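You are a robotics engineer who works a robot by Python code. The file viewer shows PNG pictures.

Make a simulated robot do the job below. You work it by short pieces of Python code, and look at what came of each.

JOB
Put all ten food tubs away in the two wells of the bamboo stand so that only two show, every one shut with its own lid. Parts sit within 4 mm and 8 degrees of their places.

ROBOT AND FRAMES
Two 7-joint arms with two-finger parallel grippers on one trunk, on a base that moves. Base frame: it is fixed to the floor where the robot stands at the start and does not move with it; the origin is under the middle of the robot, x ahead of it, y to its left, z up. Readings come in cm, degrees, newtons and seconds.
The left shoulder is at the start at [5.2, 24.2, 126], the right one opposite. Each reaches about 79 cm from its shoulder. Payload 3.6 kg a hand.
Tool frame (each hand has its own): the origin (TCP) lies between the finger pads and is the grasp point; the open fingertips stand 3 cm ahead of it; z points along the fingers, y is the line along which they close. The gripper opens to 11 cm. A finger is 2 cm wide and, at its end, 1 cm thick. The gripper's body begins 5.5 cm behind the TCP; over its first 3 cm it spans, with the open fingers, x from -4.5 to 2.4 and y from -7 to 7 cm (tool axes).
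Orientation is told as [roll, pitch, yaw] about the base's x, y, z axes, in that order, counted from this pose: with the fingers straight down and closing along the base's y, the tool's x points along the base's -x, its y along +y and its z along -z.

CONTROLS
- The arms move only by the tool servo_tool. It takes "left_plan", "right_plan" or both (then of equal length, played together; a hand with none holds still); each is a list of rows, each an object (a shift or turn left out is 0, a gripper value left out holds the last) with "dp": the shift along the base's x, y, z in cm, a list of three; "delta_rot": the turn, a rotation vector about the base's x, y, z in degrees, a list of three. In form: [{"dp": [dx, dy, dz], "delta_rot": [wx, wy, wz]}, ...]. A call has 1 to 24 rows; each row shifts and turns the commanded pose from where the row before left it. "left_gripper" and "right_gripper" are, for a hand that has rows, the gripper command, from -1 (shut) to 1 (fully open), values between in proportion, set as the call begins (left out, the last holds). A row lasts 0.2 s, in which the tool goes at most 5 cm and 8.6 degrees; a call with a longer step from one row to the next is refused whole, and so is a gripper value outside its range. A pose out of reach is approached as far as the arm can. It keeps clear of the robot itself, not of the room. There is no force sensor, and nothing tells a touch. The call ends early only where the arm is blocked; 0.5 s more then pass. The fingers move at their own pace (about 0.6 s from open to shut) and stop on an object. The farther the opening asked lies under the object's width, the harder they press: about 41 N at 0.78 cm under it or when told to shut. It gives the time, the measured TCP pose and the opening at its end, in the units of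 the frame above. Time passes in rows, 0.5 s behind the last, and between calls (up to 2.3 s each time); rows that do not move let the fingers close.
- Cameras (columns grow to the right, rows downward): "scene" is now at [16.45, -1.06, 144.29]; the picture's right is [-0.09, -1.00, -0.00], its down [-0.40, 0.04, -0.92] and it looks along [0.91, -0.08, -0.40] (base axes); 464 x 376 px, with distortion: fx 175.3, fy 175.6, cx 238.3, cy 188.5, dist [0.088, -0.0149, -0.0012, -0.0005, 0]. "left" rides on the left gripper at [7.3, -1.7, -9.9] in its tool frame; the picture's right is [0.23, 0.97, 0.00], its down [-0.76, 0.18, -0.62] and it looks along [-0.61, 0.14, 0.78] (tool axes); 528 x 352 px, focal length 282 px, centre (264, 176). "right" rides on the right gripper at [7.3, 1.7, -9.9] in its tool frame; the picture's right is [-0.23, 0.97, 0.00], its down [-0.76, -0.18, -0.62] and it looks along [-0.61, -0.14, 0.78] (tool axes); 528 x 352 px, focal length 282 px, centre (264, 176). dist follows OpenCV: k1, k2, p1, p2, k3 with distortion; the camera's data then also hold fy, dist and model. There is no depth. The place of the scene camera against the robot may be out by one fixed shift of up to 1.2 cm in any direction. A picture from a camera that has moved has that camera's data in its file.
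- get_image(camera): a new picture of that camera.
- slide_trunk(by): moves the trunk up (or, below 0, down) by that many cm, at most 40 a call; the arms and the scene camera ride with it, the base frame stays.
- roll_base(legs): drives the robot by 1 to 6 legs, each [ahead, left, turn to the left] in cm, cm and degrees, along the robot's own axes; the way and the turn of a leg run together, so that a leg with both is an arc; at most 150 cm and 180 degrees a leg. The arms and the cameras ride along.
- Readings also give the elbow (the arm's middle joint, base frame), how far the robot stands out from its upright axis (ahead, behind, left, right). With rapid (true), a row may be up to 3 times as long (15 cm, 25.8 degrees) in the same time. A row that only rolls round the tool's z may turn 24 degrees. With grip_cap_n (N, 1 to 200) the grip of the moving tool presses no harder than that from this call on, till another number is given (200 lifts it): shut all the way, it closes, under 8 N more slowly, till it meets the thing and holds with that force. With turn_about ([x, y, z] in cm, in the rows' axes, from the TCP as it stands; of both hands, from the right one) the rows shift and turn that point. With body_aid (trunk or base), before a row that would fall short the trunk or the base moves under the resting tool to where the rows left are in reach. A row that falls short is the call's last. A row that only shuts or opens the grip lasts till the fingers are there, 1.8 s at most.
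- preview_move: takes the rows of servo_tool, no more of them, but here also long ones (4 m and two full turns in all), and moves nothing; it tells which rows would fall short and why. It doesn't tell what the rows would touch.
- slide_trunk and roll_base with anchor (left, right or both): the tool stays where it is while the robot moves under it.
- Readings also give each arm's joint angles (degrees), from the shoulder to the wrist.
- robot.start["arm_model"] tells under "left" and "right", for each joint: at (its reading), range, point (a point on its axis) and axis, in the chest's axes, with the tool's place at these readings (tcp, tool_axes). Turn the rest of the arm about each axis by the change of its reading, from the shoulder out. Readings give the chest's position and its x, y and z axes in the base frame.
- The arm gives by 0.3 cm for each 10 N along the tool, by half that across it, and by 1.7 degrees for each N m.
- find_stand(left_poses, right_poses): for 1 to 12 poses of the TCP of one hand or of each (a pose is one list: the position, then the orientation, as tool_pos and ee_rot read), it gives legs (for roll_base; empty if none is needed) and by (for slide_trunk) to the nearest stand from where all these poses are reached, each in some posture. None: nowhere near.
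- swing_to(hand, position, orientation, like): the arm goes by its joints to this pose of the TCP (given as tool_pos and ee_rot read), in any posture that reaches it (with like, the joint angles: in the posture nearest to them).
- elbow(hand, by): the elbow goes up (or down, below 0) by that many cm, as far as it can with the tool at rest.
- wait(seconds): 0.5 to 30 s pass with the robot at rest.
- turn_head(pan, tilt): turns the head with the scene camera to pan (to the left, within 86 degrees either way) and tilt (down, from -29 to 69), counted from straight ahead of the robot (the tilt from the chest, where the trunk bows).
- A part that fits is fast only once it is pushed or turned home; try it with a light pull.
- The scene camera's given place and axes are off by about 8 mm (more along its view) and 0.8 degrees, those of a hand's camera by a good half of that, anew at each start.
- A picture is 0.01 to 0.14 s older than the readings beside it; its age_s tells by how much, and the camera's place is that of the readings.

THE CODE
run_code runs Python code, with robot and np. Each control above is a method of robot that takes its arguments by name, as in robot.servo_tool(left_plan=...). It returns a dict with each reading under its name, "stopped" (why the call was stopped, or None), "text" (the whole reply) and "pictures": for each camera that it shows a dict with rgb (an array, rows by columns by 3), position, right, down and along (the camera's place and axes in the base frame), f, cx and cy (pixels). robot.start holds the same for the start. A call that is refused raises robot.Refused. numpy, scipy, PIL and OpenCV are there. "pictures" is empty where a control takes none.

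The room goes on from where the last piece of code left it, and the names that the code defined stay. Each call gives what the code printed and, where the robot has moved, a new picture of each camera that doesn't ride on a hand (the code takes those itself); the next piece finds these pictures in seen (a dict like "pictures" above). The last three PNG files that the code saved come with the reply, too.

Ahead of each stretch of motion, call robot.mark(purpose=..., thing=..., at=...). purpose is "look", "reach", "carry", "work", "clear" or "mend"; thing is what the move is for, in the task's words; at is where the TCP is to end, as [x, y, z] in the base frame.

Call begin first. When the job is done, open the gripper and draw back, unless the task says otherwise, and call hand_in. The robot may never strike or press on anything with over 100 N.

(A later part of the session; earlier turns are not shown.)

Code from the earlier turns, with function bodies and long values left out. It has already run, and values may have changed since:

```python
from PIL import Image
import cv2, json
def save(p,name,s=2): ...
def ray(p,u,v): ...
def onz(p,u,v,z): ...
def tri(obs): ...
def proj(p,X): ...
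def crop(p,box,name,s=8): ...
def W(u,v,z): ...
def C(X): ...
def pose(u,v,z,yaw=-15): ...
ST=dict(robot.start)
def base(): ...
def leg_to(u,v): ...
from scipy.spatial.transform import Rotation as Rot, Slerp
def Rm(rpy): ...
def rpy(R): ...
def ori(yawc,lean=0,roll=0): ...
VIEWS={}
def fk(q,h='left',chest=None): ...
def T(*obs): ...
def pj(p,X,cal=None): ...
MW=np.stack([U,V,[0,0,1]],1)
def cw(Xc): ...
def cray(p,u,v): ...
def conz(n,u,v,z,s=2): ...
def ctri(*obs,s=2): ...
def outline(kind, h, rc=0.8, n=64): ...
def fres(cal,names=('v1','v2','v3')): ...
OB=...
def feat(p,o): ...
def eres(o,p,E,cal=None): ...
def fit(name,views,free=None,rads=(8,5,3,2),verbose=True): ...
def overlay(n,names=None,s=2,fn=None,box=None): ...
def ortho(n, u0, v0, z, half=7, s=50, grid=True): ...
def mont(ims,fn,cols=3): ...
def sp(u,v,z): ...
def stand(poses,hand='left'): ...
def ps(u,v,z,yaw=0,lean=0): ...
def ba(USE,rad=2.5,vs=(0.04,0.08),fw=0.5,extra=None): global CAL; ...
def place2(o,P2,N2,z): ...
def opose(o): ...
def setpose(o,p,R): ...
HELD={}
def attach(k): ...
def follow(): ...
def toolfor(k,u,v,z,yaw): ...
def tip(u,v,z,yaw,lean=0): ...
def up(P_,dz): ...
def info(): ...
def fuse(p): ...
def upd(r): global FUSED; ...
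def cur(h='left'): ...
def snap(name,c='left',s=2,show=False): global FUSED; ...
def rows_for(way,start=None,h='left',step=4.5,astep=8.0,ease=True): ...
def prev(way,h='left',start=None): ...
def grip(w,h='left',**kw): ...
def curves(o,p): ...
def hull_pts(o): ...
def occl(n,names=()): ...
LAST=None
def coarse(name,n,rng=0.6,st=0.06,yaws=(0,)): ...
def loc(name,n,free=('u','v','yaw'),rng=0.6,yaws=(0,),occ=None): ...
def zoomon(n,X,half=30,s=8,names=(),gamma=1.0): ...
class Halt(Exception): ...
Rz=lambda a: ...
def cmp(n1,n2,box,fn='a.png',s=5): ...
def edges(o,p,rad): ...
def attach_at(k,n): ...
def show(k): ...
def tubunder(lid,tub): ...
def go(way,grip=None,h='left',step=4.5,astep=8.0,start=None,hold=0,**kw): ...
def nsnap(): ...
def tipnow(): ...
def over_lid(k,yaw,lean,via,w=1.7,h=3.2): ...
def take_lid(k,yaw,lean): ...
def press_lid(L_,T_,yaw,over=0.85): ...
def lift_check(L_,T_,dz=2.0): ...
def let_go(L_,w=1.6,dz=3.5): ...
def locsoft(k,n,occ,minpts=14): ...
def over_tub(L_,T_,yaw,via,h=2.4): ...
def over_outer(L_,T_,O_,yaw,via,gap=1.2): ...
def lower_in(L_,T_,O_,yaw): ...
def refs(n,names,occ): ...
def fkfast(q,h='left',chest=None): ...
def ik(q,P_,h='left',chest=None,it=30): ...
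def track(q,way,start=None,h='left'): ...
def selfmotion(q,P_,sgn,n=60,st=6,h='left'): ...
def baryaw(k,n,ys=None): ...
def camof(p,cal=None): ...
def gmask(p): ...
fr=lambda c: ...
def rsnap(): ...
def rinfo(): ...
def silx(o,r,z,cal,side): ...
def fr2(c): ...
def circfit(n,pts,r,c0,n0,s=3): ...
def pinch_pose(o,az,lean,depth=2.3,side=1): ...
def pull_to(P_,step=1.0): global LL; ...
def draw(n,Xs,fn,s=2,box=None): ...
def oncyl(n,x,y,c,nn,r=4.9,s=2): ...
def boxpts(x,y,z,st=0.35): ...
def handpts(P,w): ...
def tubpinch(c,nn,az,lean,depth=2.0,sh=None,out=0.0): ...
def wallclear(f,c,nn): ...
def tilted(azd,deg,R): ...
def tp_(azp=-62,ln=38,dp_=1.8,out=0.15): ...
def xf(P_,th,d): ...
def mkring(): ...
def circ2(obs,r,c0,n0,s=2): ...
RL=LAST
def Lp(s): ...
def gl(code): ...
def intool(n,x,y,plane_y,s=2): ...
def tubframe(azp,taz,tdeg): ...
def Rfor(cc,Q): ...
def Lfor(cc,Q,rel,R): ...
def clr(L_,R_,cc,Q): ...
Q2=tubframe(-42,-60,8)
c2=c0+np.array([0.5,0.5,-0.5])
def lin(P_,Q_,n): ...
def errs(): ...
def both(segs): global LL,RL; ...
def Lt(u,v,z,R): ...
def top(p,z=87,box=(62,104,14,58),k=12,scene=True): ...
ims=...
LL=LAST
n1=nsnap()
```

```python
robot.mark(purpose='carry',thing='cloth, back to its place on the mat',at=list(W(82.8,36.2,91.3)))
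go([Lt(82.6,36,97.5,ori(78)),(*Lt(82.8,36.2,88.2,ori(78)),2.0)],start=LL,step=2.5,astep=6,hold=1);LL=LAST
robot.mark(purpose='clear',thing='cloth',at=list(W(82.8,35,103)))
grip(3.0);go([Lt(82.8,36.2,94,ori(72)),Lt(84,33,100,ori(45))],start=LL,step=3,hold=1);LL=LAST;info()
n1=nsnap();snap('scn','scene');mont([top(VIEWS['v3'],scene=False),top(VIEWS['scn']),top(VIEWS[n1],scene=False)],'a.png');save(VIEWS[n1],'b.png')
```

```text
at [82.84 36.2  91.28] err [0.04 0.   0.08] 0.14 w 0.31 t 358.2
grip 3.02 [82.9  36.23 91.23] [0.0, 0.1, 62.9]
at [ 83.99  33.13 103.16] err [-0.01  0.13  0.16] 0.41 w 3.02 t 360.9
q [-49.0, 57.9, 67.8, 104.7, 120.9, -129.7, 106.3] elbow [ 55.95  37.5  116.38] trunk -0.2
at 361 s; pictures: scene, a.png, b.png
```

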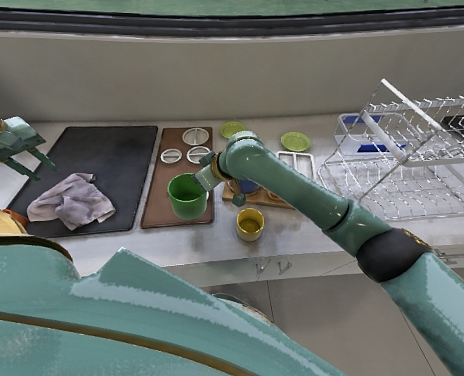

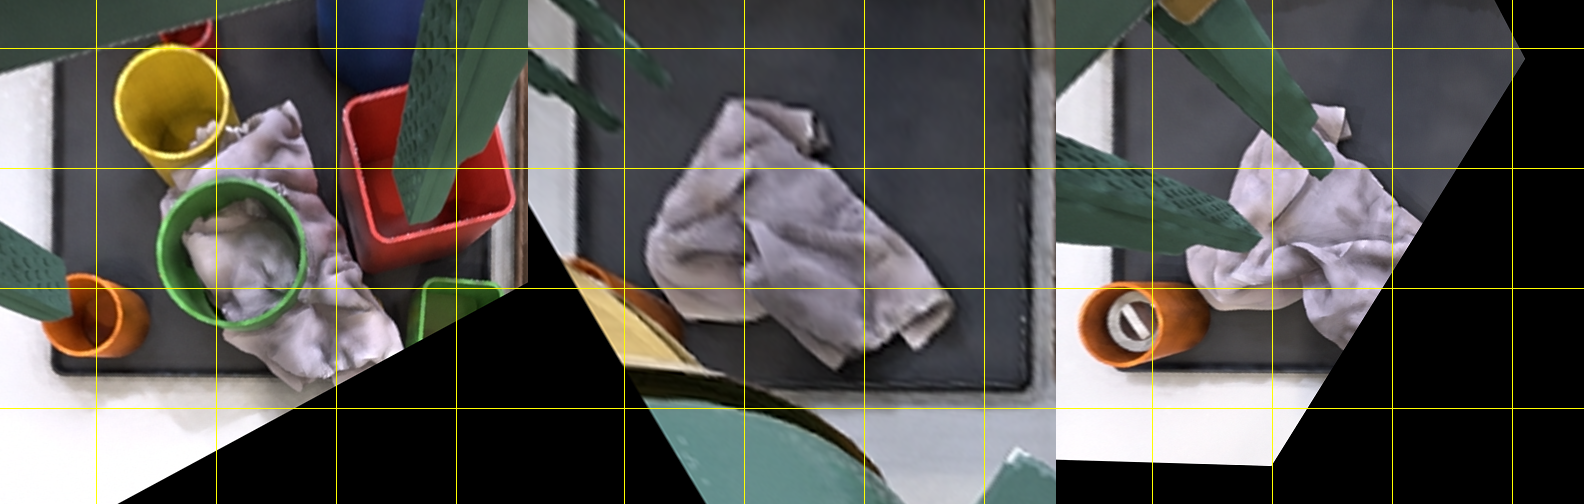

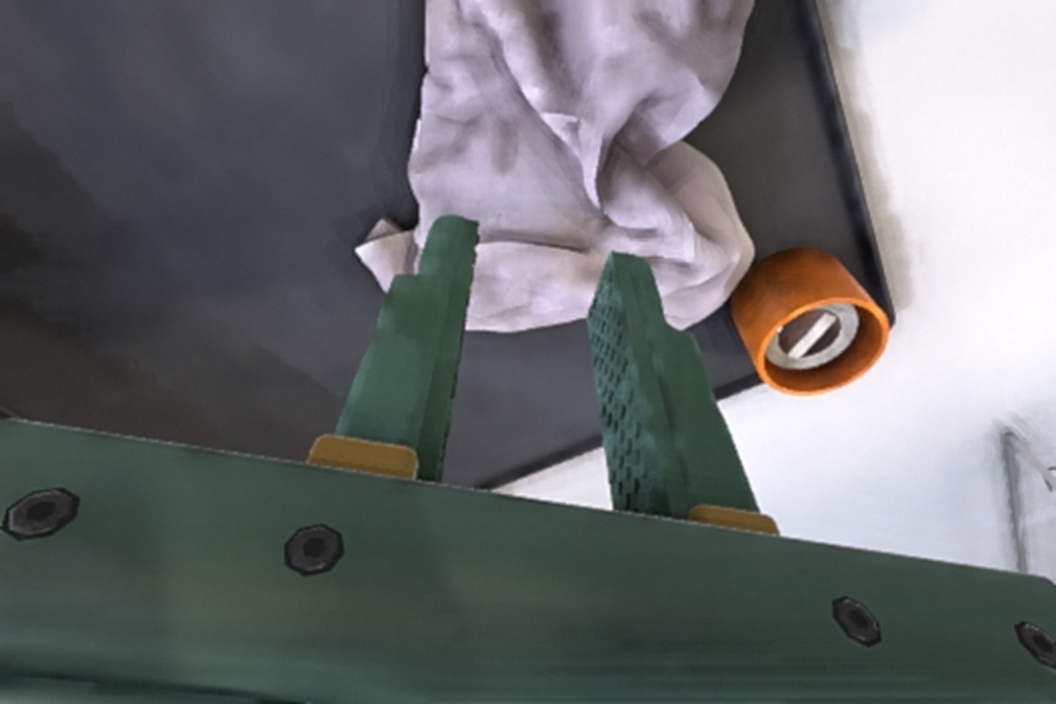

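```python
HELD.clear();loc('r2',n1,rng=0.4,occ=[])
n2=rsnap()
pr=[(537,335),(560,308),(620,272),(700,238),(790,213),(880,200),(950,201),(992,213),(1003,232),(985,256),(930,287),(850,318),(760,343),(680,357),(640,360)]
c4,n4,e=circfit(n2,pr,4.75,c2,Q2[:,2],s=2);print(c4,n4,e,c2,Q2[:,2])
c,nn=c4,n4;draw(n2,mkring(),'b.png')
for q in[(68,-31),(69.34,-19.77)]:
    print(q,prev([tip(90,10,105,0),tip(80,-10,106,0),tip(q[0],q[1],104,0),tip(q[0],q[1],91,0)],'left'))
```

```text
r2 {'u': 77.43, 'v': 49.46, 'z': 90.21} moved [-0.03  0.    0.  ] 49 0.38
[ 76.09  -3.32 101.33] [ 0.07 -0.13  0.99] 1.4178687652755293 [ 75.92  -3.37 101.18] [ 0.07 -0.12  0.99]
(68, -31) left hand would fall short: row 5, 6, 7 (row 5: the arm would meet the other arm; short by 10.3 cm and 0.0 degrees; the last pose is in reach with the trunk moved by 10.0 cm; with body_aid the robot looks for a place from which the rows are in reach)
(69.34, -19.77) left hand would fall short: row 5, 6 (row 5: the arm would meet the other arm; short by 12.9 cm and 0.0 degrees; the last pose is in reach with the trunk moved by 15.0 cm; with body_aid the robot looks for a place from which the rows are in reach)
at 362 s; pictures: scene, b.png
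```

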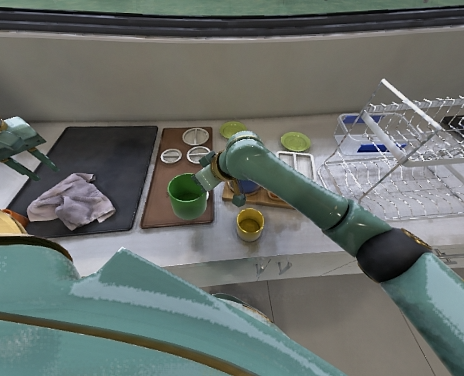

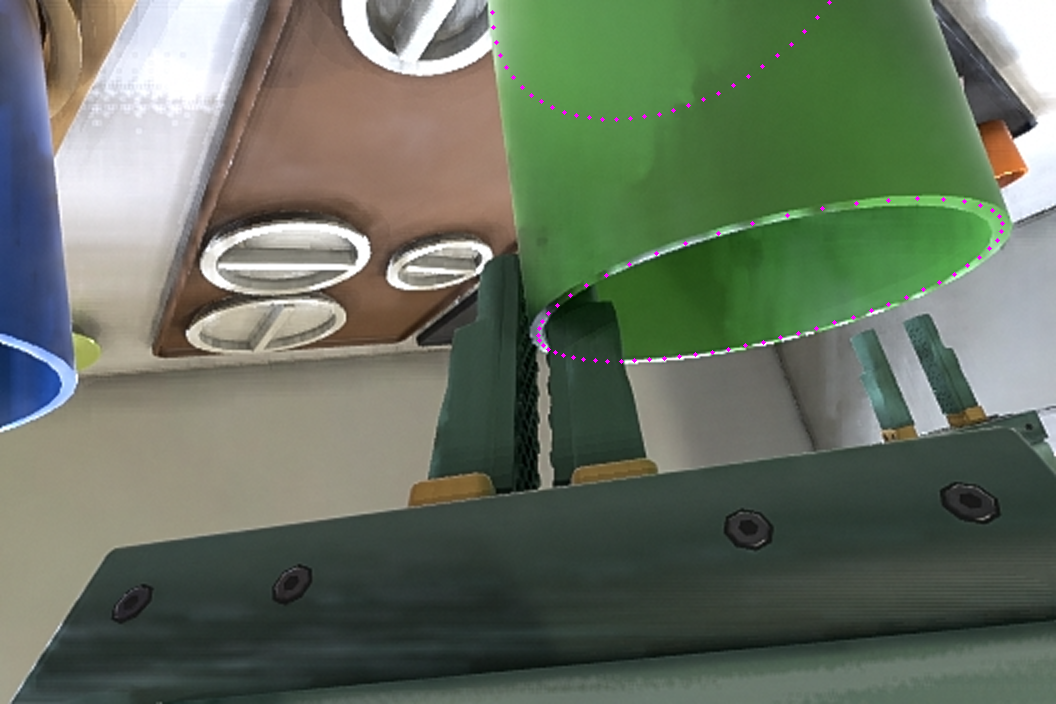

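```python
ps_=[list(P_[0])+list(rpy(P_[1])) for P_ in(tip(68,-31,104,0),tip(68,-31,92,0),tip(68,-31,104,60),tip(69.3,-19.8,100,0))]
r=robot.find_stand(left_poses=[[float(x) for x in p] for p in ps_]);print(r['text'][:300])
Pm=cur('right')
def R4for(u,v,z,dyaw):
    D=Rot.from_euler('z',dyaw,degrees=True).as_matrix()@MW@Rot.align_vectors([[0,0,1]],[n4])[0].as_matrix()@MW.T
    return W(u,v,z)+D@(Pm[0]-W(*c4)),D@Pm[1]
way=[R4for(71.5,-11,103.5,-2),R4for(68.5,-24,103.5,-6),R4for(68,-31,101.5,-8),(*R4for(68,-31,95.0,-8),2.5),(*R4for(68,-31,93.7,-8),0.6)]
print([C(w[0]) for w in way]);print(prev(way,'right'))
```

```text
legs: []
by: -20.0
[array([ 73.98, -15.  , 104.17]), array([ 70.7 , -28.16, 104.17]), array([ 70.05, -35.23, 102.17]), array([ 70.05, -35.23,  95.67]), array([ 70.05, -35.23,  94.37])]
Traceback (most recent call last):
  File "code141", line 8, in <module>
    print([C(w[0]) for w in way]);print(prev(way,'right'))
                                        ~~~~^^^^^^^^^^^^^
  File "code26", line 50, in prev
    rows=sum([rows_for([w],s_,h,step=15,astep=25,ease=False) for w,s_ in zip(way,[start]+list(way[:-1]))],[])
              ~~~~~~~~^^^^^^^^^^^^^^^^^^^^^^^^^^^^^^^^^^^^^^
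  File "code26", line 43, in rows_for
    ss=np.cumsum(sp_)*tot/sp_.sum(); rows=[];p,R=P_[0]
                                             ^^^
ValueError: too many values to unpack (expected 2)
at 362 s; pictures: scene
```

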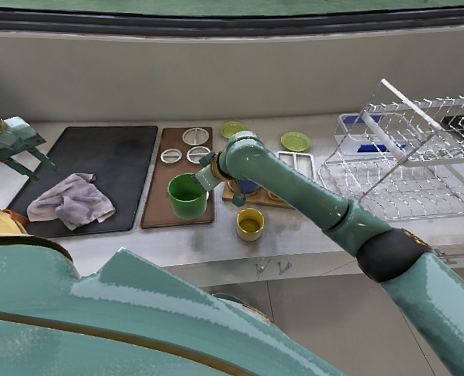

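```python
def fs(P_):
    r=robot.find_stand(left_poses=[[float(x) for x in list(P_[0])+list(rpy(P_[1]))]]);return r['text'].replace('\n',' ')[:60]
for a_ in[(83.1,-35.5,104,0),(86.6,-21,104,0),(69.3,-19.8,92,0),(69.3,-19.8,100,0),(68,-31,92,0),(68,-31,104,0),(68,-31,104,-60),(70,-31,104,-60),(66,-40,100,-60)]: print(a_,fs(tip(*a_)))
```

```text
(83.1, -35.5, 104, 0) legs: [[0.0, 0.0, -15.0]] by: 0.0
(86.6, -21, 104, 0) legs: [] by: 0.0
(69.3, -19.8, 92, 0) legs: [] by: 20.0
(69.3, -19.8, 100, 0) legs: [] by: 20.0
(68, -31, 92, 0) legs: [] by: -20.0
(68, -31, 104, 0) legs: [] by: -10.0
(68, -31, 104, -60) legs: [] by: -10.0
(70, -31, 104, -60) legs: [] by: -10.0
(66, -40, 100, -60) legs: [] by: -10.0
at 362 s; pictures: scene
```

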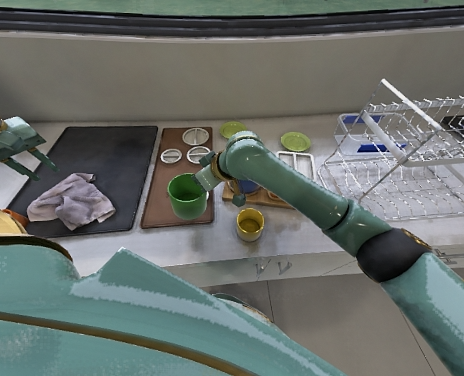

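```python
robot.mark(purpose='carry',thing='green round tub, down on the counter',at=way[-1][0].tolist())
go(way,h='right',start=RL,step=3.5,astep=6,hold=1);RL=LAST;rinfo()
n2=rsnap();save(VIEWS[n2],'b.png')
```

```text
at [ 69.92 -35.39  94.47] err [-0.13 -0.16  0.1 ] 0.55 w 0.46 t 365.4
rq [49.5, 35.5, -65.4, 111.2, 77.8, -69.5, 13.4] elbow [ 35.89 -57.54 107.27]
at 366 s; pictures: scene, b.png
```

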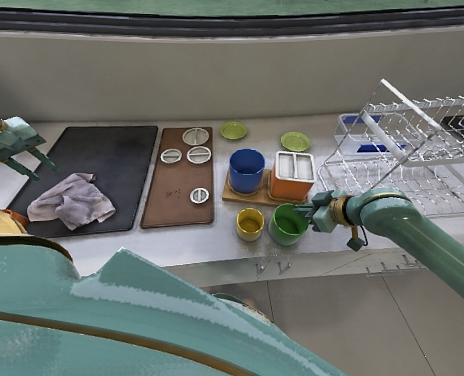

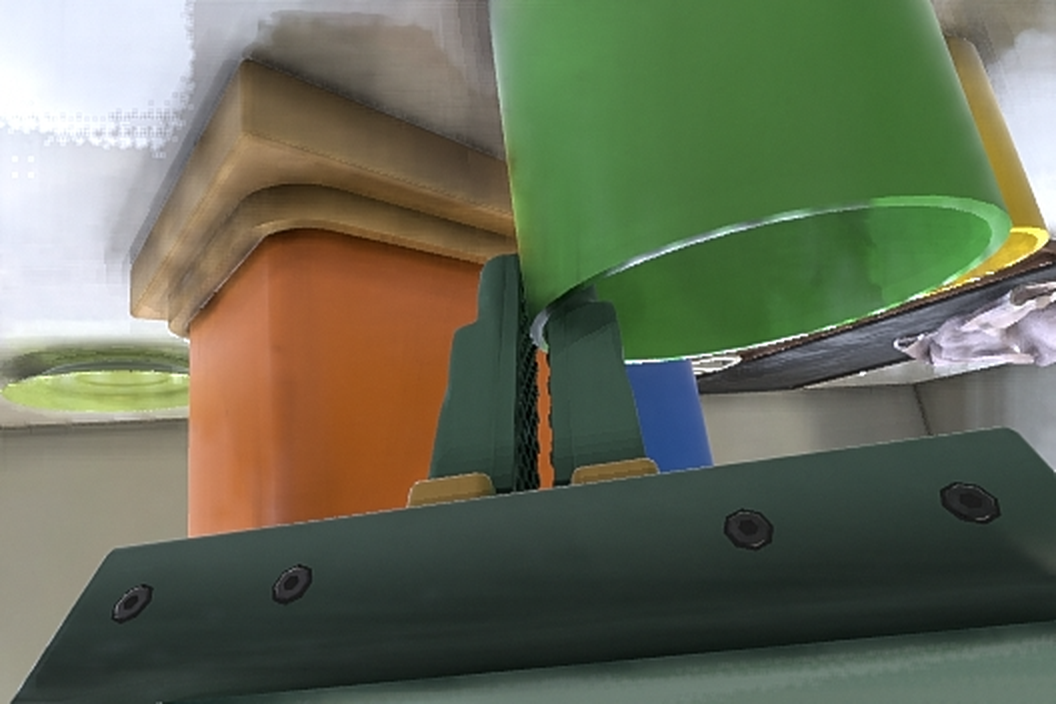

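```python
b1=(RL[0]-5*RL[1][:,2],RL[1]);b2=(W(53,-58,108),ori(15,35))
print(prev([b1,b2],'right'))
robot.mark(purpose='clear',thing='green round tub',at=b2[0].tolist())
grip(2.2,h='right');go([(*b1,2.0)],h='right',start=RL,hold=1);RL=LAST
n2=rsnap();save(VIEWS[n2],'b.png')
go([b2],h='right',start=RL,step=4);RL=LAST;rinfo()
for a_ in[(69.3,-19.8,92,0),(68,-31,92,0),(68,-31,104,0),(68,-31,104,-60)]: print(a_,fs(tip(*a_)))
```

```text
every row is in reach
grip 2.2 [ 69.95 -35.4   94.42] [-0.3, -38.5, 25.2]
at [ 67.49 -37.32  98.24] err [-0.18 -0.1  -0.05] 0.27 w 2.2 t 367.9
at [ 52.94 -58.09 107.99] err [-0.06 -0.09 -0.01] 0.45 w 2.2 t 370.2
rq [50.1, 91.0, -50.0, 129.1, 108.5, -58.9, 6.8] elbow [ 13.36 -62.07 125.8 ]
(69.3, -19.8, 92, 0) legs: [] by: 0.0
(68, -31, 92, 0) legs: [] by: 0.0
(68, -31, 104, 0) legs: [] by: 0.0
(68, -31, 104, -60) legs: [] by: 0.0
at 370 s; pictures: scene, b.png
```

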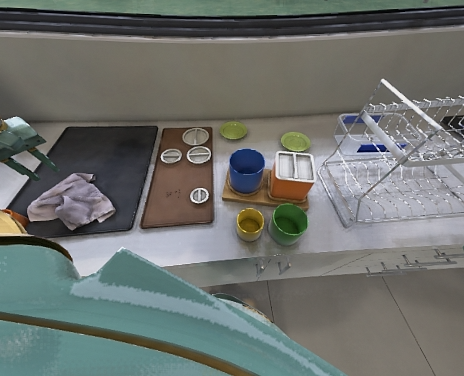

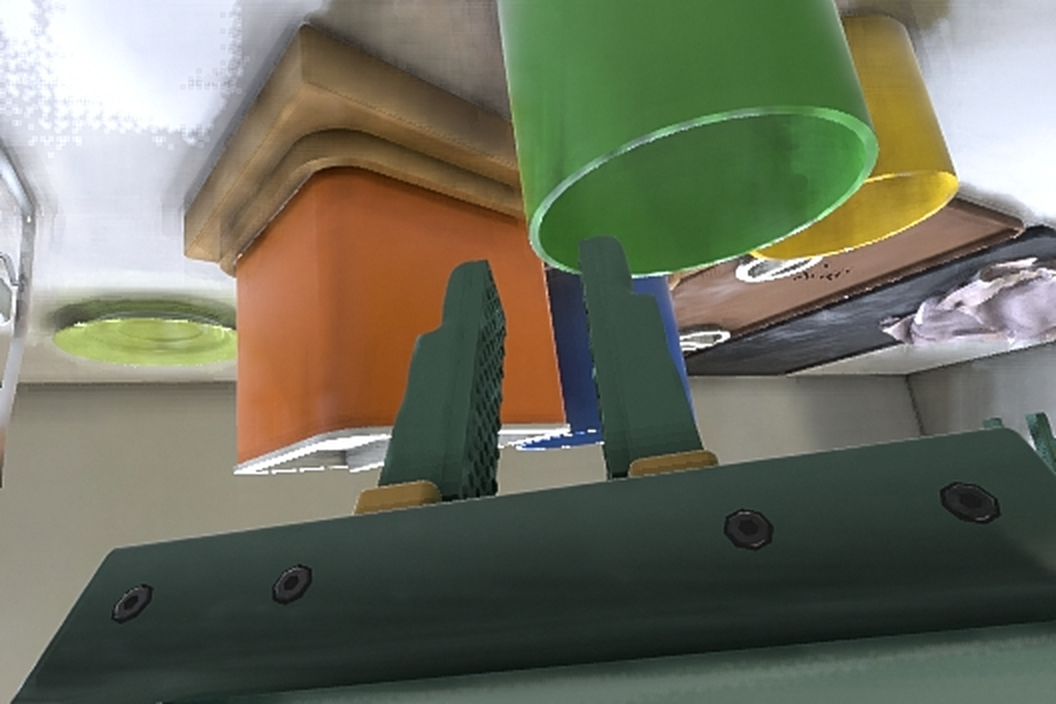

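```python
pr=[(537,238),(548,208),(590,172),(650,142),(720,119),(790,109),(840,114),(868,134),(868,162),(835,200),(780,232),(720,258),(660,274),(560,270)]
c4,n4,e=circfit(n2,pr,4.75,[68,-31,93.7],[0,0,1],s=2);print(c4,n4,e)
OB['r4']={'type':'tub','kind':'R','u':float(c4[0]),'v':float(c4[1]),'z':93.75,'h':4.75}
OB['r3'].update(tu=0,tv=0)
print(prev([tip(84,14,97,15),tip(82.85,-3.9,89,0),tip(80,25,97,20),tip(77.45,49.46,93,35),tip(76,20,101,10),tip(69.3,-19.8,99,0),tip(69.3,-19.8,90,0)],'left'))
n=over_lid('R2',-0.5,0,[tip(84,14,96,15)]);overlay(n,['R2'],2,'a.png')
```

```text
[ 67.8  -31.01  93.7 ] [-0.01  0.04  1.  ] 0.8671826537245602
left hand would fall short: row 13, 14, 15 (row 13: joint 4 at its end (1 is at the shoulder); short by 5.5 cm and 1.0 degrees; another posture of the arm reaches the last pose; with body_aid the robot looks for a place from which the rows are in reach)
at [82.95 -4.2  91.91] err [ 0.1  -0.31 -0.07] 0.3 w 1.71 t 372.9
q [-62.8, 133.1, 29.2, 115.5, 99.1, -51.2, 105.4] elbow [ 81.03  15.81 131.98] trunk 0.1
R2 {'u': 82.85, 'v': -3.91, 'z': 86.38, 'yaw': -0.5} moved [-0.   -0.02  0.  ] 65 0.32
at 373 s; pictures: scene, a.png
```

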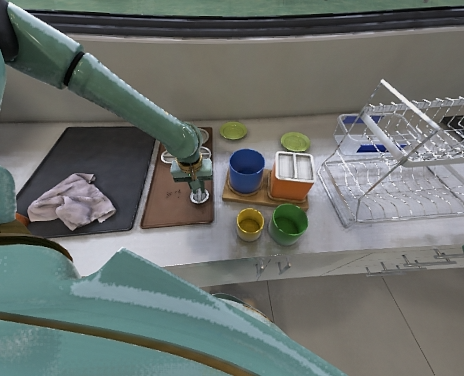

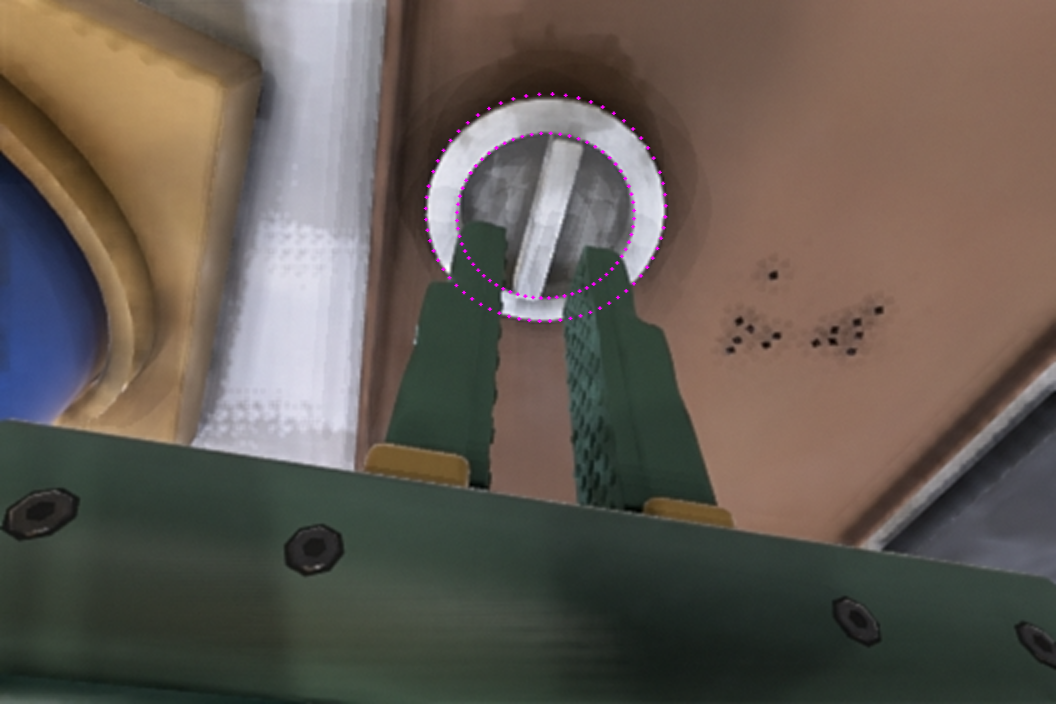

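```python
print(baryaw('R2',n))
print({i+1:j['range'] for i,j in enumerate(robot.start['arm_model']['left']['joints'])} if 'joints' in robot.start['arm_model']['left'] else robot.start['arm_model']['left'].keys())
print('r3',prev([tip(80,-8,100,0),tip(69.3,-19.8,99,0),tip(69.3,-19.8,90,0)],'left'))
print('r4',prev([tip(80,-8,102,0),tip(68,-31,103,0),tip(68,-31,91.5,0)],'left'))
print('r5',prev([tip(83,-8,108,0),tip(86.6,-21,108,0),tip(86.6,-21,96,0)],'left'))
print('r2 and back',prev([tip(84,14,96,10),tip(80,35,96,25),tip(77.45,49.46,92,35),tip(80,35,98,25),tip(82,10,100,10),tip(78,-8,100,0),tip(69.3,-19.8,99,0),tip(69.3,-19.8,90,0)],'left'))
```

```text
(0.5, 145.5)
dict_keys(['at', 'range', 'point', 'axis', 'slides', 'tcp', 'tool_axes'])
r3 left hand would fall short: row 3, 4 (row 3: joint 1, 2 at its end (1 is at the shoulder); short by 3.3 cm and 0.0 degrees; another posture of the arm reaches the last pose; with body_aid the robot looks for a place from which the rows are in reach)
r4 left hand would fall short: row 3, 4 (row 3: joint 1, 2 at its end (1 is at the shoulder); short by 13.0 cm and 0.0 degrees; another posture of the arm reaches the last pose; with body_aid the robot looks for a place from which the rows are in reach)
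r5 left hand would fall short: row 4 (row 4: joint 1, 2 at its end (1 is at the shoulder); short by 9.0 cm and 0.0 degrees; another posture of the arm reaches the last pose; with body_aid the robot looks for a place from which the rows are in reach)
r2 and back left hand would fall short: row 13, 14 (row 13: joint 1, 2 at its end (1 is at the shoulder); short by 3.2 cm and 0.0 degrees; another posture of the arm reaches the last pose; with body_aid the robot looks for a place from which the rows are in reach)
at 374 s; pictures: scene
```

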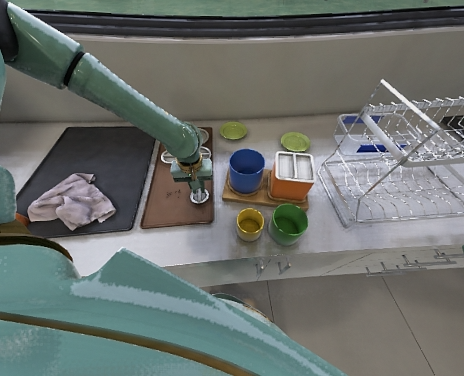

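```python
q0=np.array(ST['left_joint angles'])
def showsm(q,P_,n=70):
    for sg in(1,-1):
        print(' sgn',sg)
        for i,(q_,e,ok) in enumerate(selfmotion(q,P_,sg,n=n,st=6)):
            if i%5==0 or not ok: print('  ',np.round(q_),np.round(e),ok)
            if not ok: break
print('here');showsm(q0,cur())
P_=tip(77.45,49.46,92,35);q1,e=track(q0,[tip(84,14,96,10),tip(80,35,96,25),P_]);print('at r2',np.round(q1),e);showsm(q1,P_)
```

```text
here
 sgn 1
   [-65. 131.  33. 115.  99. -55. 106.] [ 81.  17. 131.] True
   [-68. 129.  37. 115.  98. -58. 107.] [ 81.  18. 130.] False
 sgn -1
   [-61. 136.  26. 115. 100. -47. 105.] [ 81.  15. 133.] True
   [-56. 147.  14. 115. 103. -32. 100.] [ 81.  10. 136.] False
at r2 [  45.  115. -102.   77.  149.  -50.   18.] 0.0005693064510777351
 sgn 1
   [  41.  114. -101.   77.  152.  -49.   16.] [ 61.  37. 134.] True
   [ 25. 113. -95.  77. 166. -45.   6.] [ 63.  35. 135.] False
 sgn -1
   [  49.  115. -104.   77.  146.  -52.   20.] [ 59.  37. 133.] True
   [  70.  118. -109.   77.  132.  -62.   31.] [ 56.  39. 130.] True
   [  91.  122. -113.   77.  120.  -77.   40.] [ 53.  39. 126.] True
   [ 112.  127. -113.   77.  110.  -94.   47.] [ 51.  39. 120.] True
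   [ 132.  132. -110.   77.  102. -113.   52.] [ 51.  37. 114.] True
   [ 151.  136. -105.   77.   95. -133.   55.] [ 54.  34. 108.] True
   [ 171.  140.  -98.   77.   85. -152.   55.] [ 58.  30. 105.] False
at 374 s; pictures: none, as the robot has not moved
```

```python
A_=tip(83.5,-1,99,0);qa,e=track(q0,[A_]);print(np.round(qa),e)
B_=tip(77.6,48.5,98,35)
for qs in([70,118,-109,77,132,-62,31],[91,122,-113,77,120,-77,40],[112,127,-113,77,110,-94,47]):
    qb,e=ik(qs,B_);print('goal',np.round(qb),e)
    for f in np.linspace(0,1,9):
        p,R,pts,J=fkfast(qa+f*(qb-qa));print('    ',np.round(C(p+3*R[:,2])),'tilt',round(float(np.degrees(np.arccos(-R[2,2])))),'elbow',np.round(C(pts[3])))
```

```text
[-40. 123.  24. 123. 115. -66.  99.] 0.00013557976081971163
goal [ 64. 124. -97.  83. 133. -71.  37.] 4.5836277912234254e-05
code149:6: RuntimeWarning: invalid value encountered in arccos
  p,R,pts,J=fkfast(qa+f*(qb-qa));print('    ',np.round(C(p+3*R[:,2])),'tilt',round(float(np.degrees(np.arccos(-R[2,2])))),'elbow',np.round(C(pts[3])))
Traceback (most recent call last):
  File "code149", line 6, in <module>
    p,R,pts,J=fkfast(qa+f*(qb-qa));print('    ',np.round(C(p+3*R[:,2])),'tilt',round(float(np.degrees(np.arccos(-R[2,2])))),'elbow',np.round(C(pts[3])))
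                                                                               ~~~~~^^^^^^^^^^^^^^^^^^^^^^^^^^^^^^^^^^^^^^^
ValueError: cannot convert float NaN to integer
at 374 s; pictures: none, as the robot has not moved
```

```python
def swingsim(qa,qb):
    for f in np.linspace(0,1,9):
        p,R,pts,J=fkfast(qa+f*(qb-qa));print('    ',np.round(C(p+3*R[:,2])),'tilt',round(float(np.degrees(np.arccos(min(1,-R[2,2]))))),'elbow',np.round(C(pts[3])))
for qs in([70,118,-109,77,132,-62,31],[91,122,-113,77,120,-77,40]):
    qb,e=ik(qs,B_);print('goal',np.round(qb),e);swingsim(qa,qb)
# plain straight paths, as the robot's own solver would run them
for nm,mid_ in [('far high',[tip(84,0,100,0),tip(95,15,106,10),tip(92,35,104,25)]),('near high',[tip(83,0,104,0),tip(82,20,108,10),tip(78,40,104,25)])]:
    print(nm,prev(mid_+[tip(77.45,49.46,92,35),tip(86,30,98,20),tip(84,5,100,10),tip(69.3,-19.8,99,0),tip(69.3,-19.8,90,0)],'left')[:160])
```

```text
goal [ 64. 124. -97.  83. 133. -71.  37.] 4.5836277912234254e-05
     [83. -1. 99.] tilt 0 elbow [ 77.  22. 137.]
     [ 88.   6. 101.] tilt 6 elbow [ 75.  24. 139.]
     [ 92.  13. 103.] tilt 10 elbow [ 72.  26. 141.]
     [ 93.  21. 106.] tilt 13 elbow [ 69.  29. 142.]
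     [ 92.  28. 107.] tilt 14 elbow [ 65.  31. 142.]
     [ 90.  36. 107.] tilt 13 elbow [ 62.  33. 141.]
     [ 87.  42. 106.] tilt 10 elbow [ 59.  35. 139.]
     [ 82.  46. 103.] tilt 5 elbow [ 56.  37. 137.]
     [78. 48. 98.] tilt 0 elbow [ 54.  38. 133.]
goal [  84.  125. -100.   83.  124.  -86.   46.] 3.203827234742868e-05
     [83. -1. 99.] tilt 0 elbow [ 77.  22. 137.]
     [ 89.   6. 102.] tilt 9 elbow [ 74.  24. 140.]
     [ 93.  14. 106.] tilt 15 elbow [ 71.  27. 142.]
     [ 95.  23. 110.] tilt 19 elbow [ 67.  30. 143.]
     [ 94.  31. 112.] tilt 21 elbow [ 63.  32. 142.]
     [ 90.  39. 112.] tilt 19 elbow [ 59.  35. 140.]
     [ 86.  45. 109.] tilt 15 elbow [ 56.  37. 137.]
     [ 82.  48. 104.] tilt 8 elbow [ 53.  38. 133.]
     [78. 48. 98.] tilt 0 elbow [ 52.  39. 128.]
far high every row is in reach
near high every row is in reach
at 374 s; pictures: scene
```

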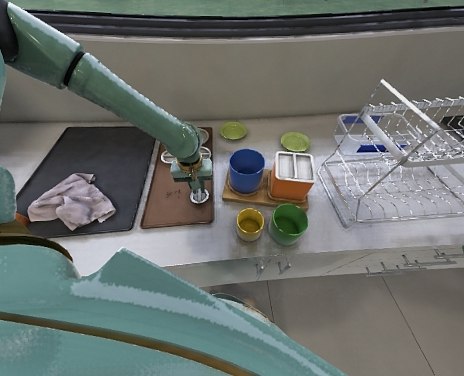

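```python
OB['R2']['yaw']=0.0
n=take_lid('R2',0,0);overlay(n,['R2'],2,'a.png')
n=over_tub('R2','r2',35,[(*up(cur(),3),2.0),tip(85,-1,100,0),tip(90,15,106,10),tip(88,35,105,25),tip(79,48,98,35)]);overlay(n,['R2','r2'],2,'b.png')
print(prev([tip(78,47,99,35),tip(84,30,100,20),tip(84,5,100,10),tip(69.3,-19.8,99,0),tip(69.3,-19.8,90,0)],'left')[:160])
```

```text
at [82.69 -3.78 88.68] err [-0.16  0.13 -0.1 ] 0.17 w 1.71 t 375.1
grip 0.69 [82.85 -3.72 88.75] [-0.1, -0.1, -14.9]
R2 {'u': 82.9, 'v': -3.69, 'z': 86.26, 'yaw': 0.0} moved [ 0.05  0.22 -0.12] 45 0.26
in hand [-0.04  0.02  2.48]
at [77.34 49.38 95.07] err [-0.05 -0.04 -0.02] 0.09 w 0.69 t 380.4
q [53.5, 116.6, -104.4, 78.4, 142.2, -54.3, 23.4] elbow [ 58.31  37.58 132.76] trunk -0.2
r2 hidden, keep 8
R2 {'u': 77.33, 'v': 49.39, 'z': 92.62, 'yaw': 34.88, 'tu': -0.03, 'tv': -0.02}
every row is in reach
at 380 s; pictures: scene, a.png, b.png
```

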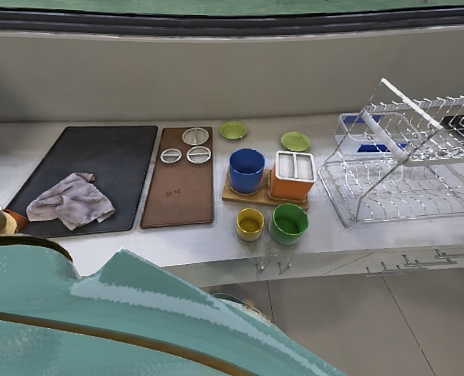

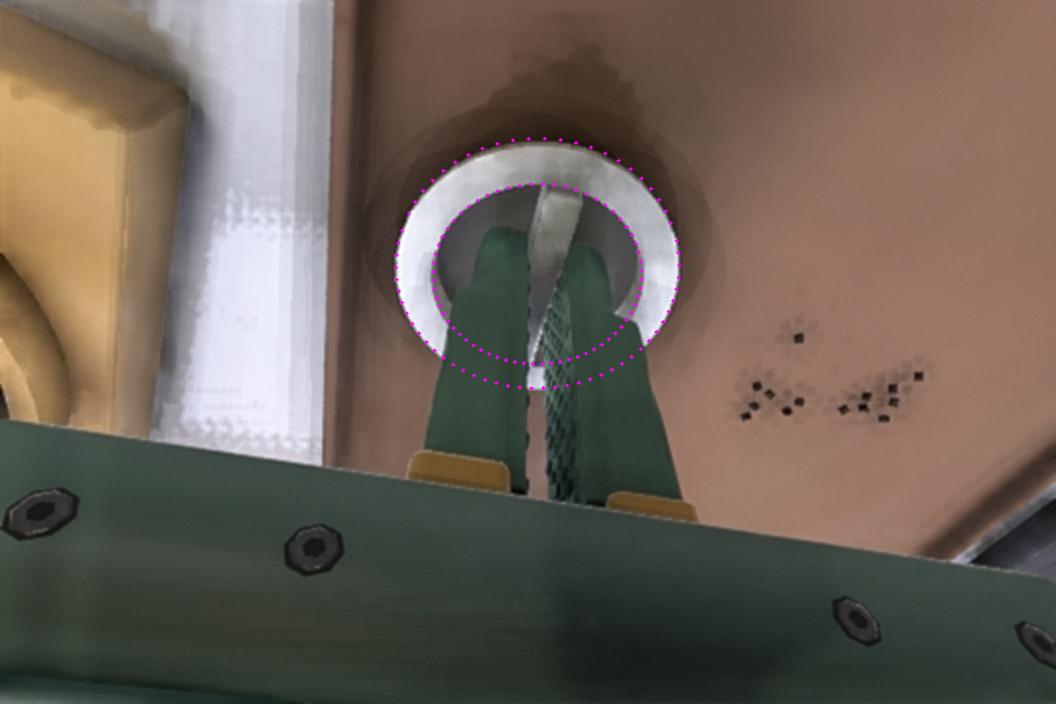

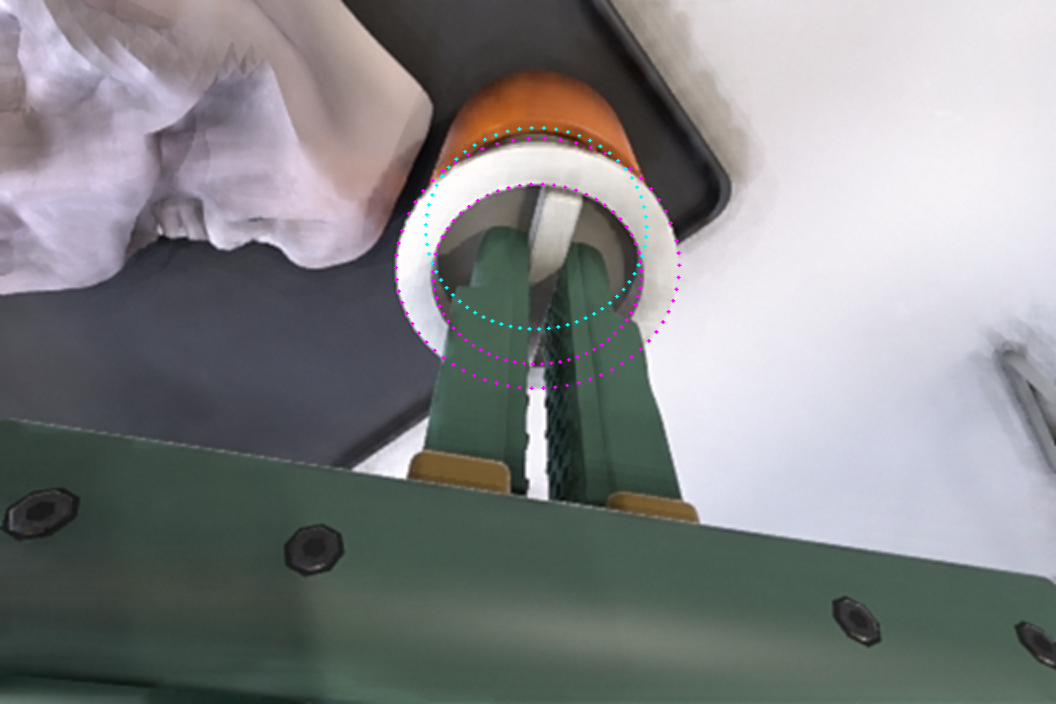

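```python
n1,n2=press_lid('R2','r2',35)
n=lift_check('R2','r2',2.0)
```

```text
at [77.45 49.39 92.94] err [ 0.05 -0.03  0.25] 0.12 w 0.69 t 381.9
R2 {'u': 77.48, 'v': 49.47, 'z': 90.43, 'yaw': 34.92, 'tu': 0.01, 'tv': -0.04}
over rim 0.22
at [77.47 49.36 92.66] err [ 0.08 -0.06  0.57] 0.08 w 0.69 t 383.0
R2 {'u': 77.48, 'v': 49.49, 'z': 90.23, 'yaw': 35.03, 'tu': 0.08, 'tv': -0.09}
over rim 0.02
at [77.49 49.5  94.81] err [0.1  0.08 0.1 ] 0.09 w 0.69 t 384.3
R2 {'u': 77.54, 'v': 49.54, 'z': 92.33, 'yaw': 34.92, 'tu': -0.03, 'tv': 0.04}
at 384 s; pictures: scene, lift.png
```

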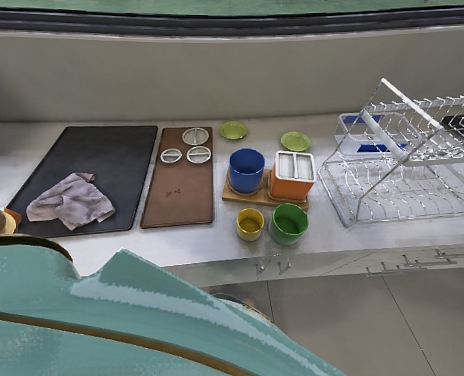

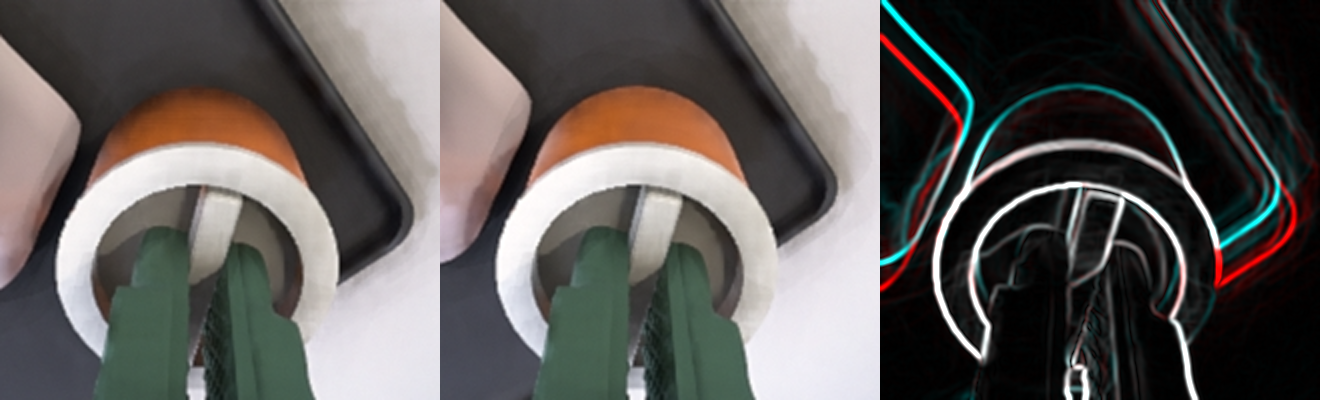

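```python
n=over_outer('R2','r2','r3',-20,[(*tip(78,47.5,98,33),3.0),tip(84,30,101,18),tip(82,2,101,0),tip(72,-15,100,-15)])
overlay(n,['R2','r3','r4'],2,'a.png');loc('r4',n,rng=0.5,occ=['R2','r2'])
```

```text
at [ 69.28 -19.66 100.33] err [-0.01  0.1  -0.05] 0.23 w 0.69 t 390.0
q [66.7, 30.1, -72.9, 124.1, 118.7, -132.4, 146.6] elbow [ 79.85   6.52 112.89] trunk -0.2
r3 {'u': 69.3, 'v': -19.81, 'z': 91.75, 'tu': 0, 'tv': 0} moved [-0.04 -0.04  0.  ] 22 0.66
R2 {'u': 69.32, 'v': -19.73, 'z': 97.85, 'yaw': -20.05, 'tu': -0.15, 'tv': -0.1}
r4 {'u': 67.77, 'v': -31.21, 'z': 93.75} moved [-0.03 -0.2   0.  ] 48 0.23
at 390 s; pictures: scene, a.png
```

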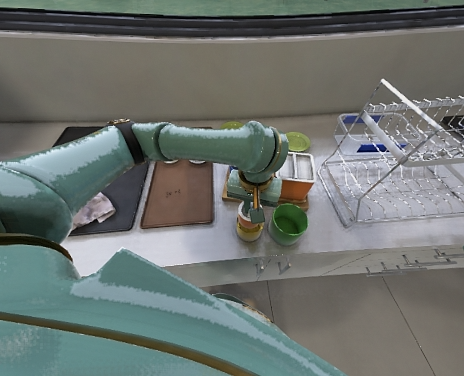

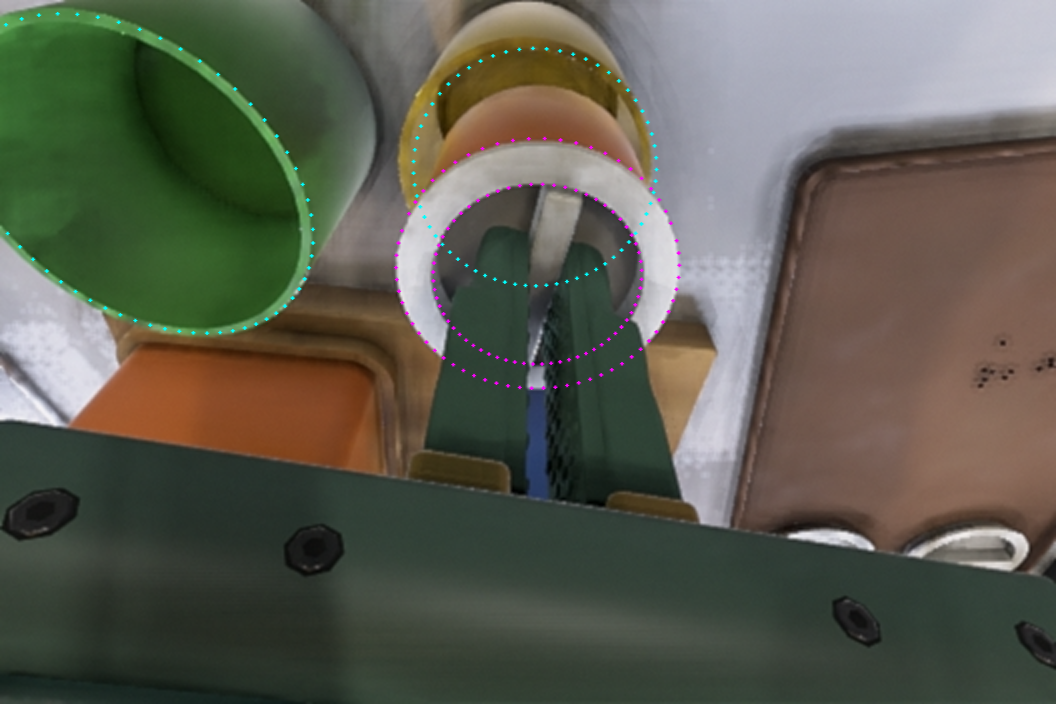

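```python
loc('r3',n,rng=0.7,occ=['R2','r2'])
overlay(n,['r3'],6,'a.png',box=(185,0,345,120));crop(VIEWS[n],(185,0,345,120),'b.png',6)
```

```text
r3 {'u': 69.14, 'v': -20.09, 'z': 91.75, 'tu': 0, 'tv': 0} moved [-0.17 -0.3   0.  ] 33 0.18
at 390 s; pictures: a.png, b.png
```

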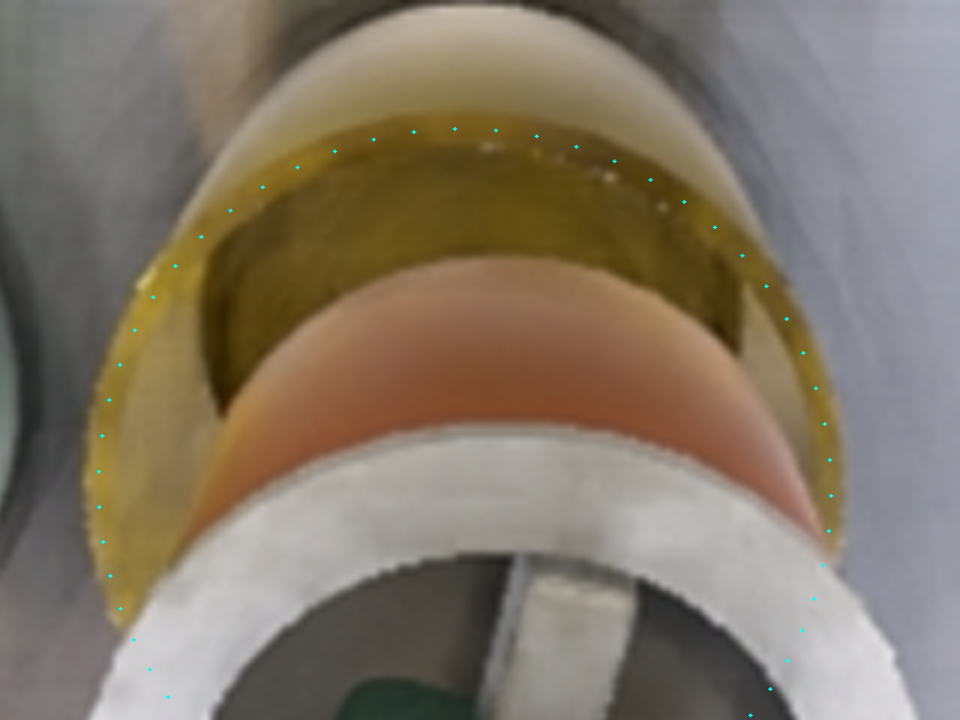

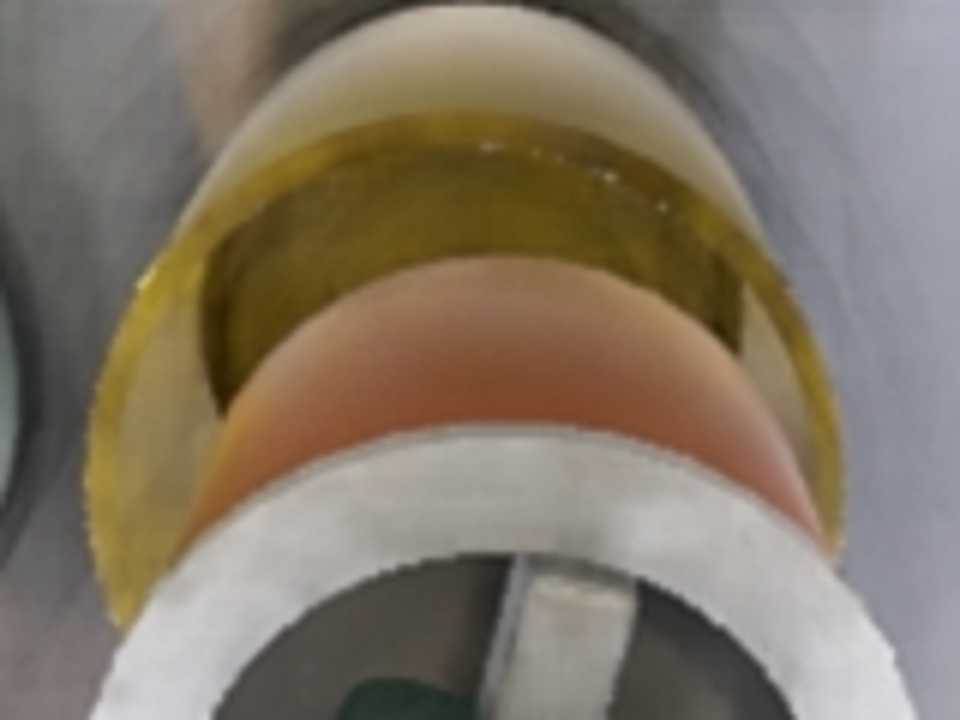

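```python
n=lower_in('R2','r2','r3',-20);overlay(n,['R2','r3'],3,'a.png',box=(130,0,410,230))
```

```text
at [ 69.1  -20.2   98.21] err [ 0.01 -0.12  0.03] 0.23 w 0.69 t 391.3
at [ 69.03 -20.17  94.74] err [-0.06 -0.08 -0.19] 0.66 w 0.69 t 392.5
r3 {'u': 69.21, 'v': -20.05, 'z': 91.75, 'tu': 0, 'tv': 0} moved [0.07 0.04 0.  ] 39 0.25
R2 {'u': 69.07, 'v': -20.08, 'z': 92.3, 'yaw': -19.56, 'tu': 0.42, 'tv': 0.01}
at [ 69.15 -19.94  92.79] err [0.01 0.12 0.11] 0.21 w 0.69 t 394.2
R2 {'u': 69.21, 'v': -20.03, 'z': 90.29, 'yaw': -20.21, 'tu': -0.04, 'tv': -0.06}
r3 {'u': 69.23, 'v': -20.07, 'z': 91.75, 'tu': 0, 'tv': 0} moved [ 0.04 -0.    0.  ] 40 0.18
at 394 s; pictures: scene, a.png
```

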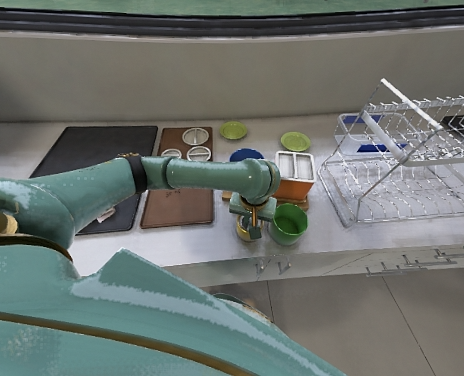

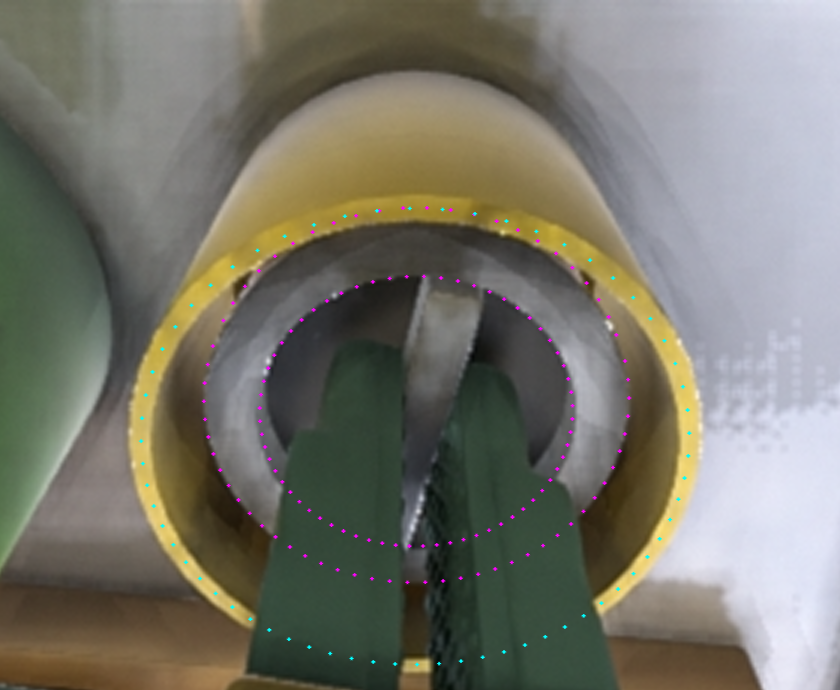

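```python
n=let_go('R2');loc('r3',n,rng=0,occ=[]);OB['R2']['tu']=OB['R2']['tv']=0;loc('R2',n,free=('u','v'),rng=0);overlay(n,['R2','r3'],3,'b.png',box=(130,0,410,230))
n=over_lid('R3',-94.5,0,[tip(71,-17,98,-25),tip(81,-3,98,-55),tip(99,6.5,92.5,-90)]);overlay(n,['R3','R4'],2,'a.png');print(baryaw('R3',n))
```

```text
grip 1.59 [ 69.2  -19.98  92.74] [-0.2, 0.2, -35.0]
at [ 69.28 -20.04  96.13] err [ 0.14  0.02 -0.05] 0.39 w 1.59 t 396.4
r3 {'u': 69.22, 'v': -20.01, 'z': 91.75, 'tu': 0, 'tv': 0} moved [-0.01  0.05  0.  ] 40 0.24
R2 {'u': 69.11, 'v': -20.14, 'z': 90.29, 'yaw': -20.21, 'tu': 0, 'tv': 0} moved [-0.1  -0.11  0.  ] 67 0.39
at [103.24   8.02  92.24] err [-0.33 -0.03  0.26] 0.36 w 1.66 t 399.8
q [42.8, 43.5, -15.5, 64.3, 86.6, -122.1, -29.2] elbow [ 76.07  17.65 109.02] trunk -0.2
R3 {'u': 103.45, 'v': 7.97, 'z': 86.38, 'yaw': 85.5} moved [-0.13 -0.09  0.  ] 67 0.24
(85.5, 134.8)
at 400 s; pictures: scene, b.png, a.png
```

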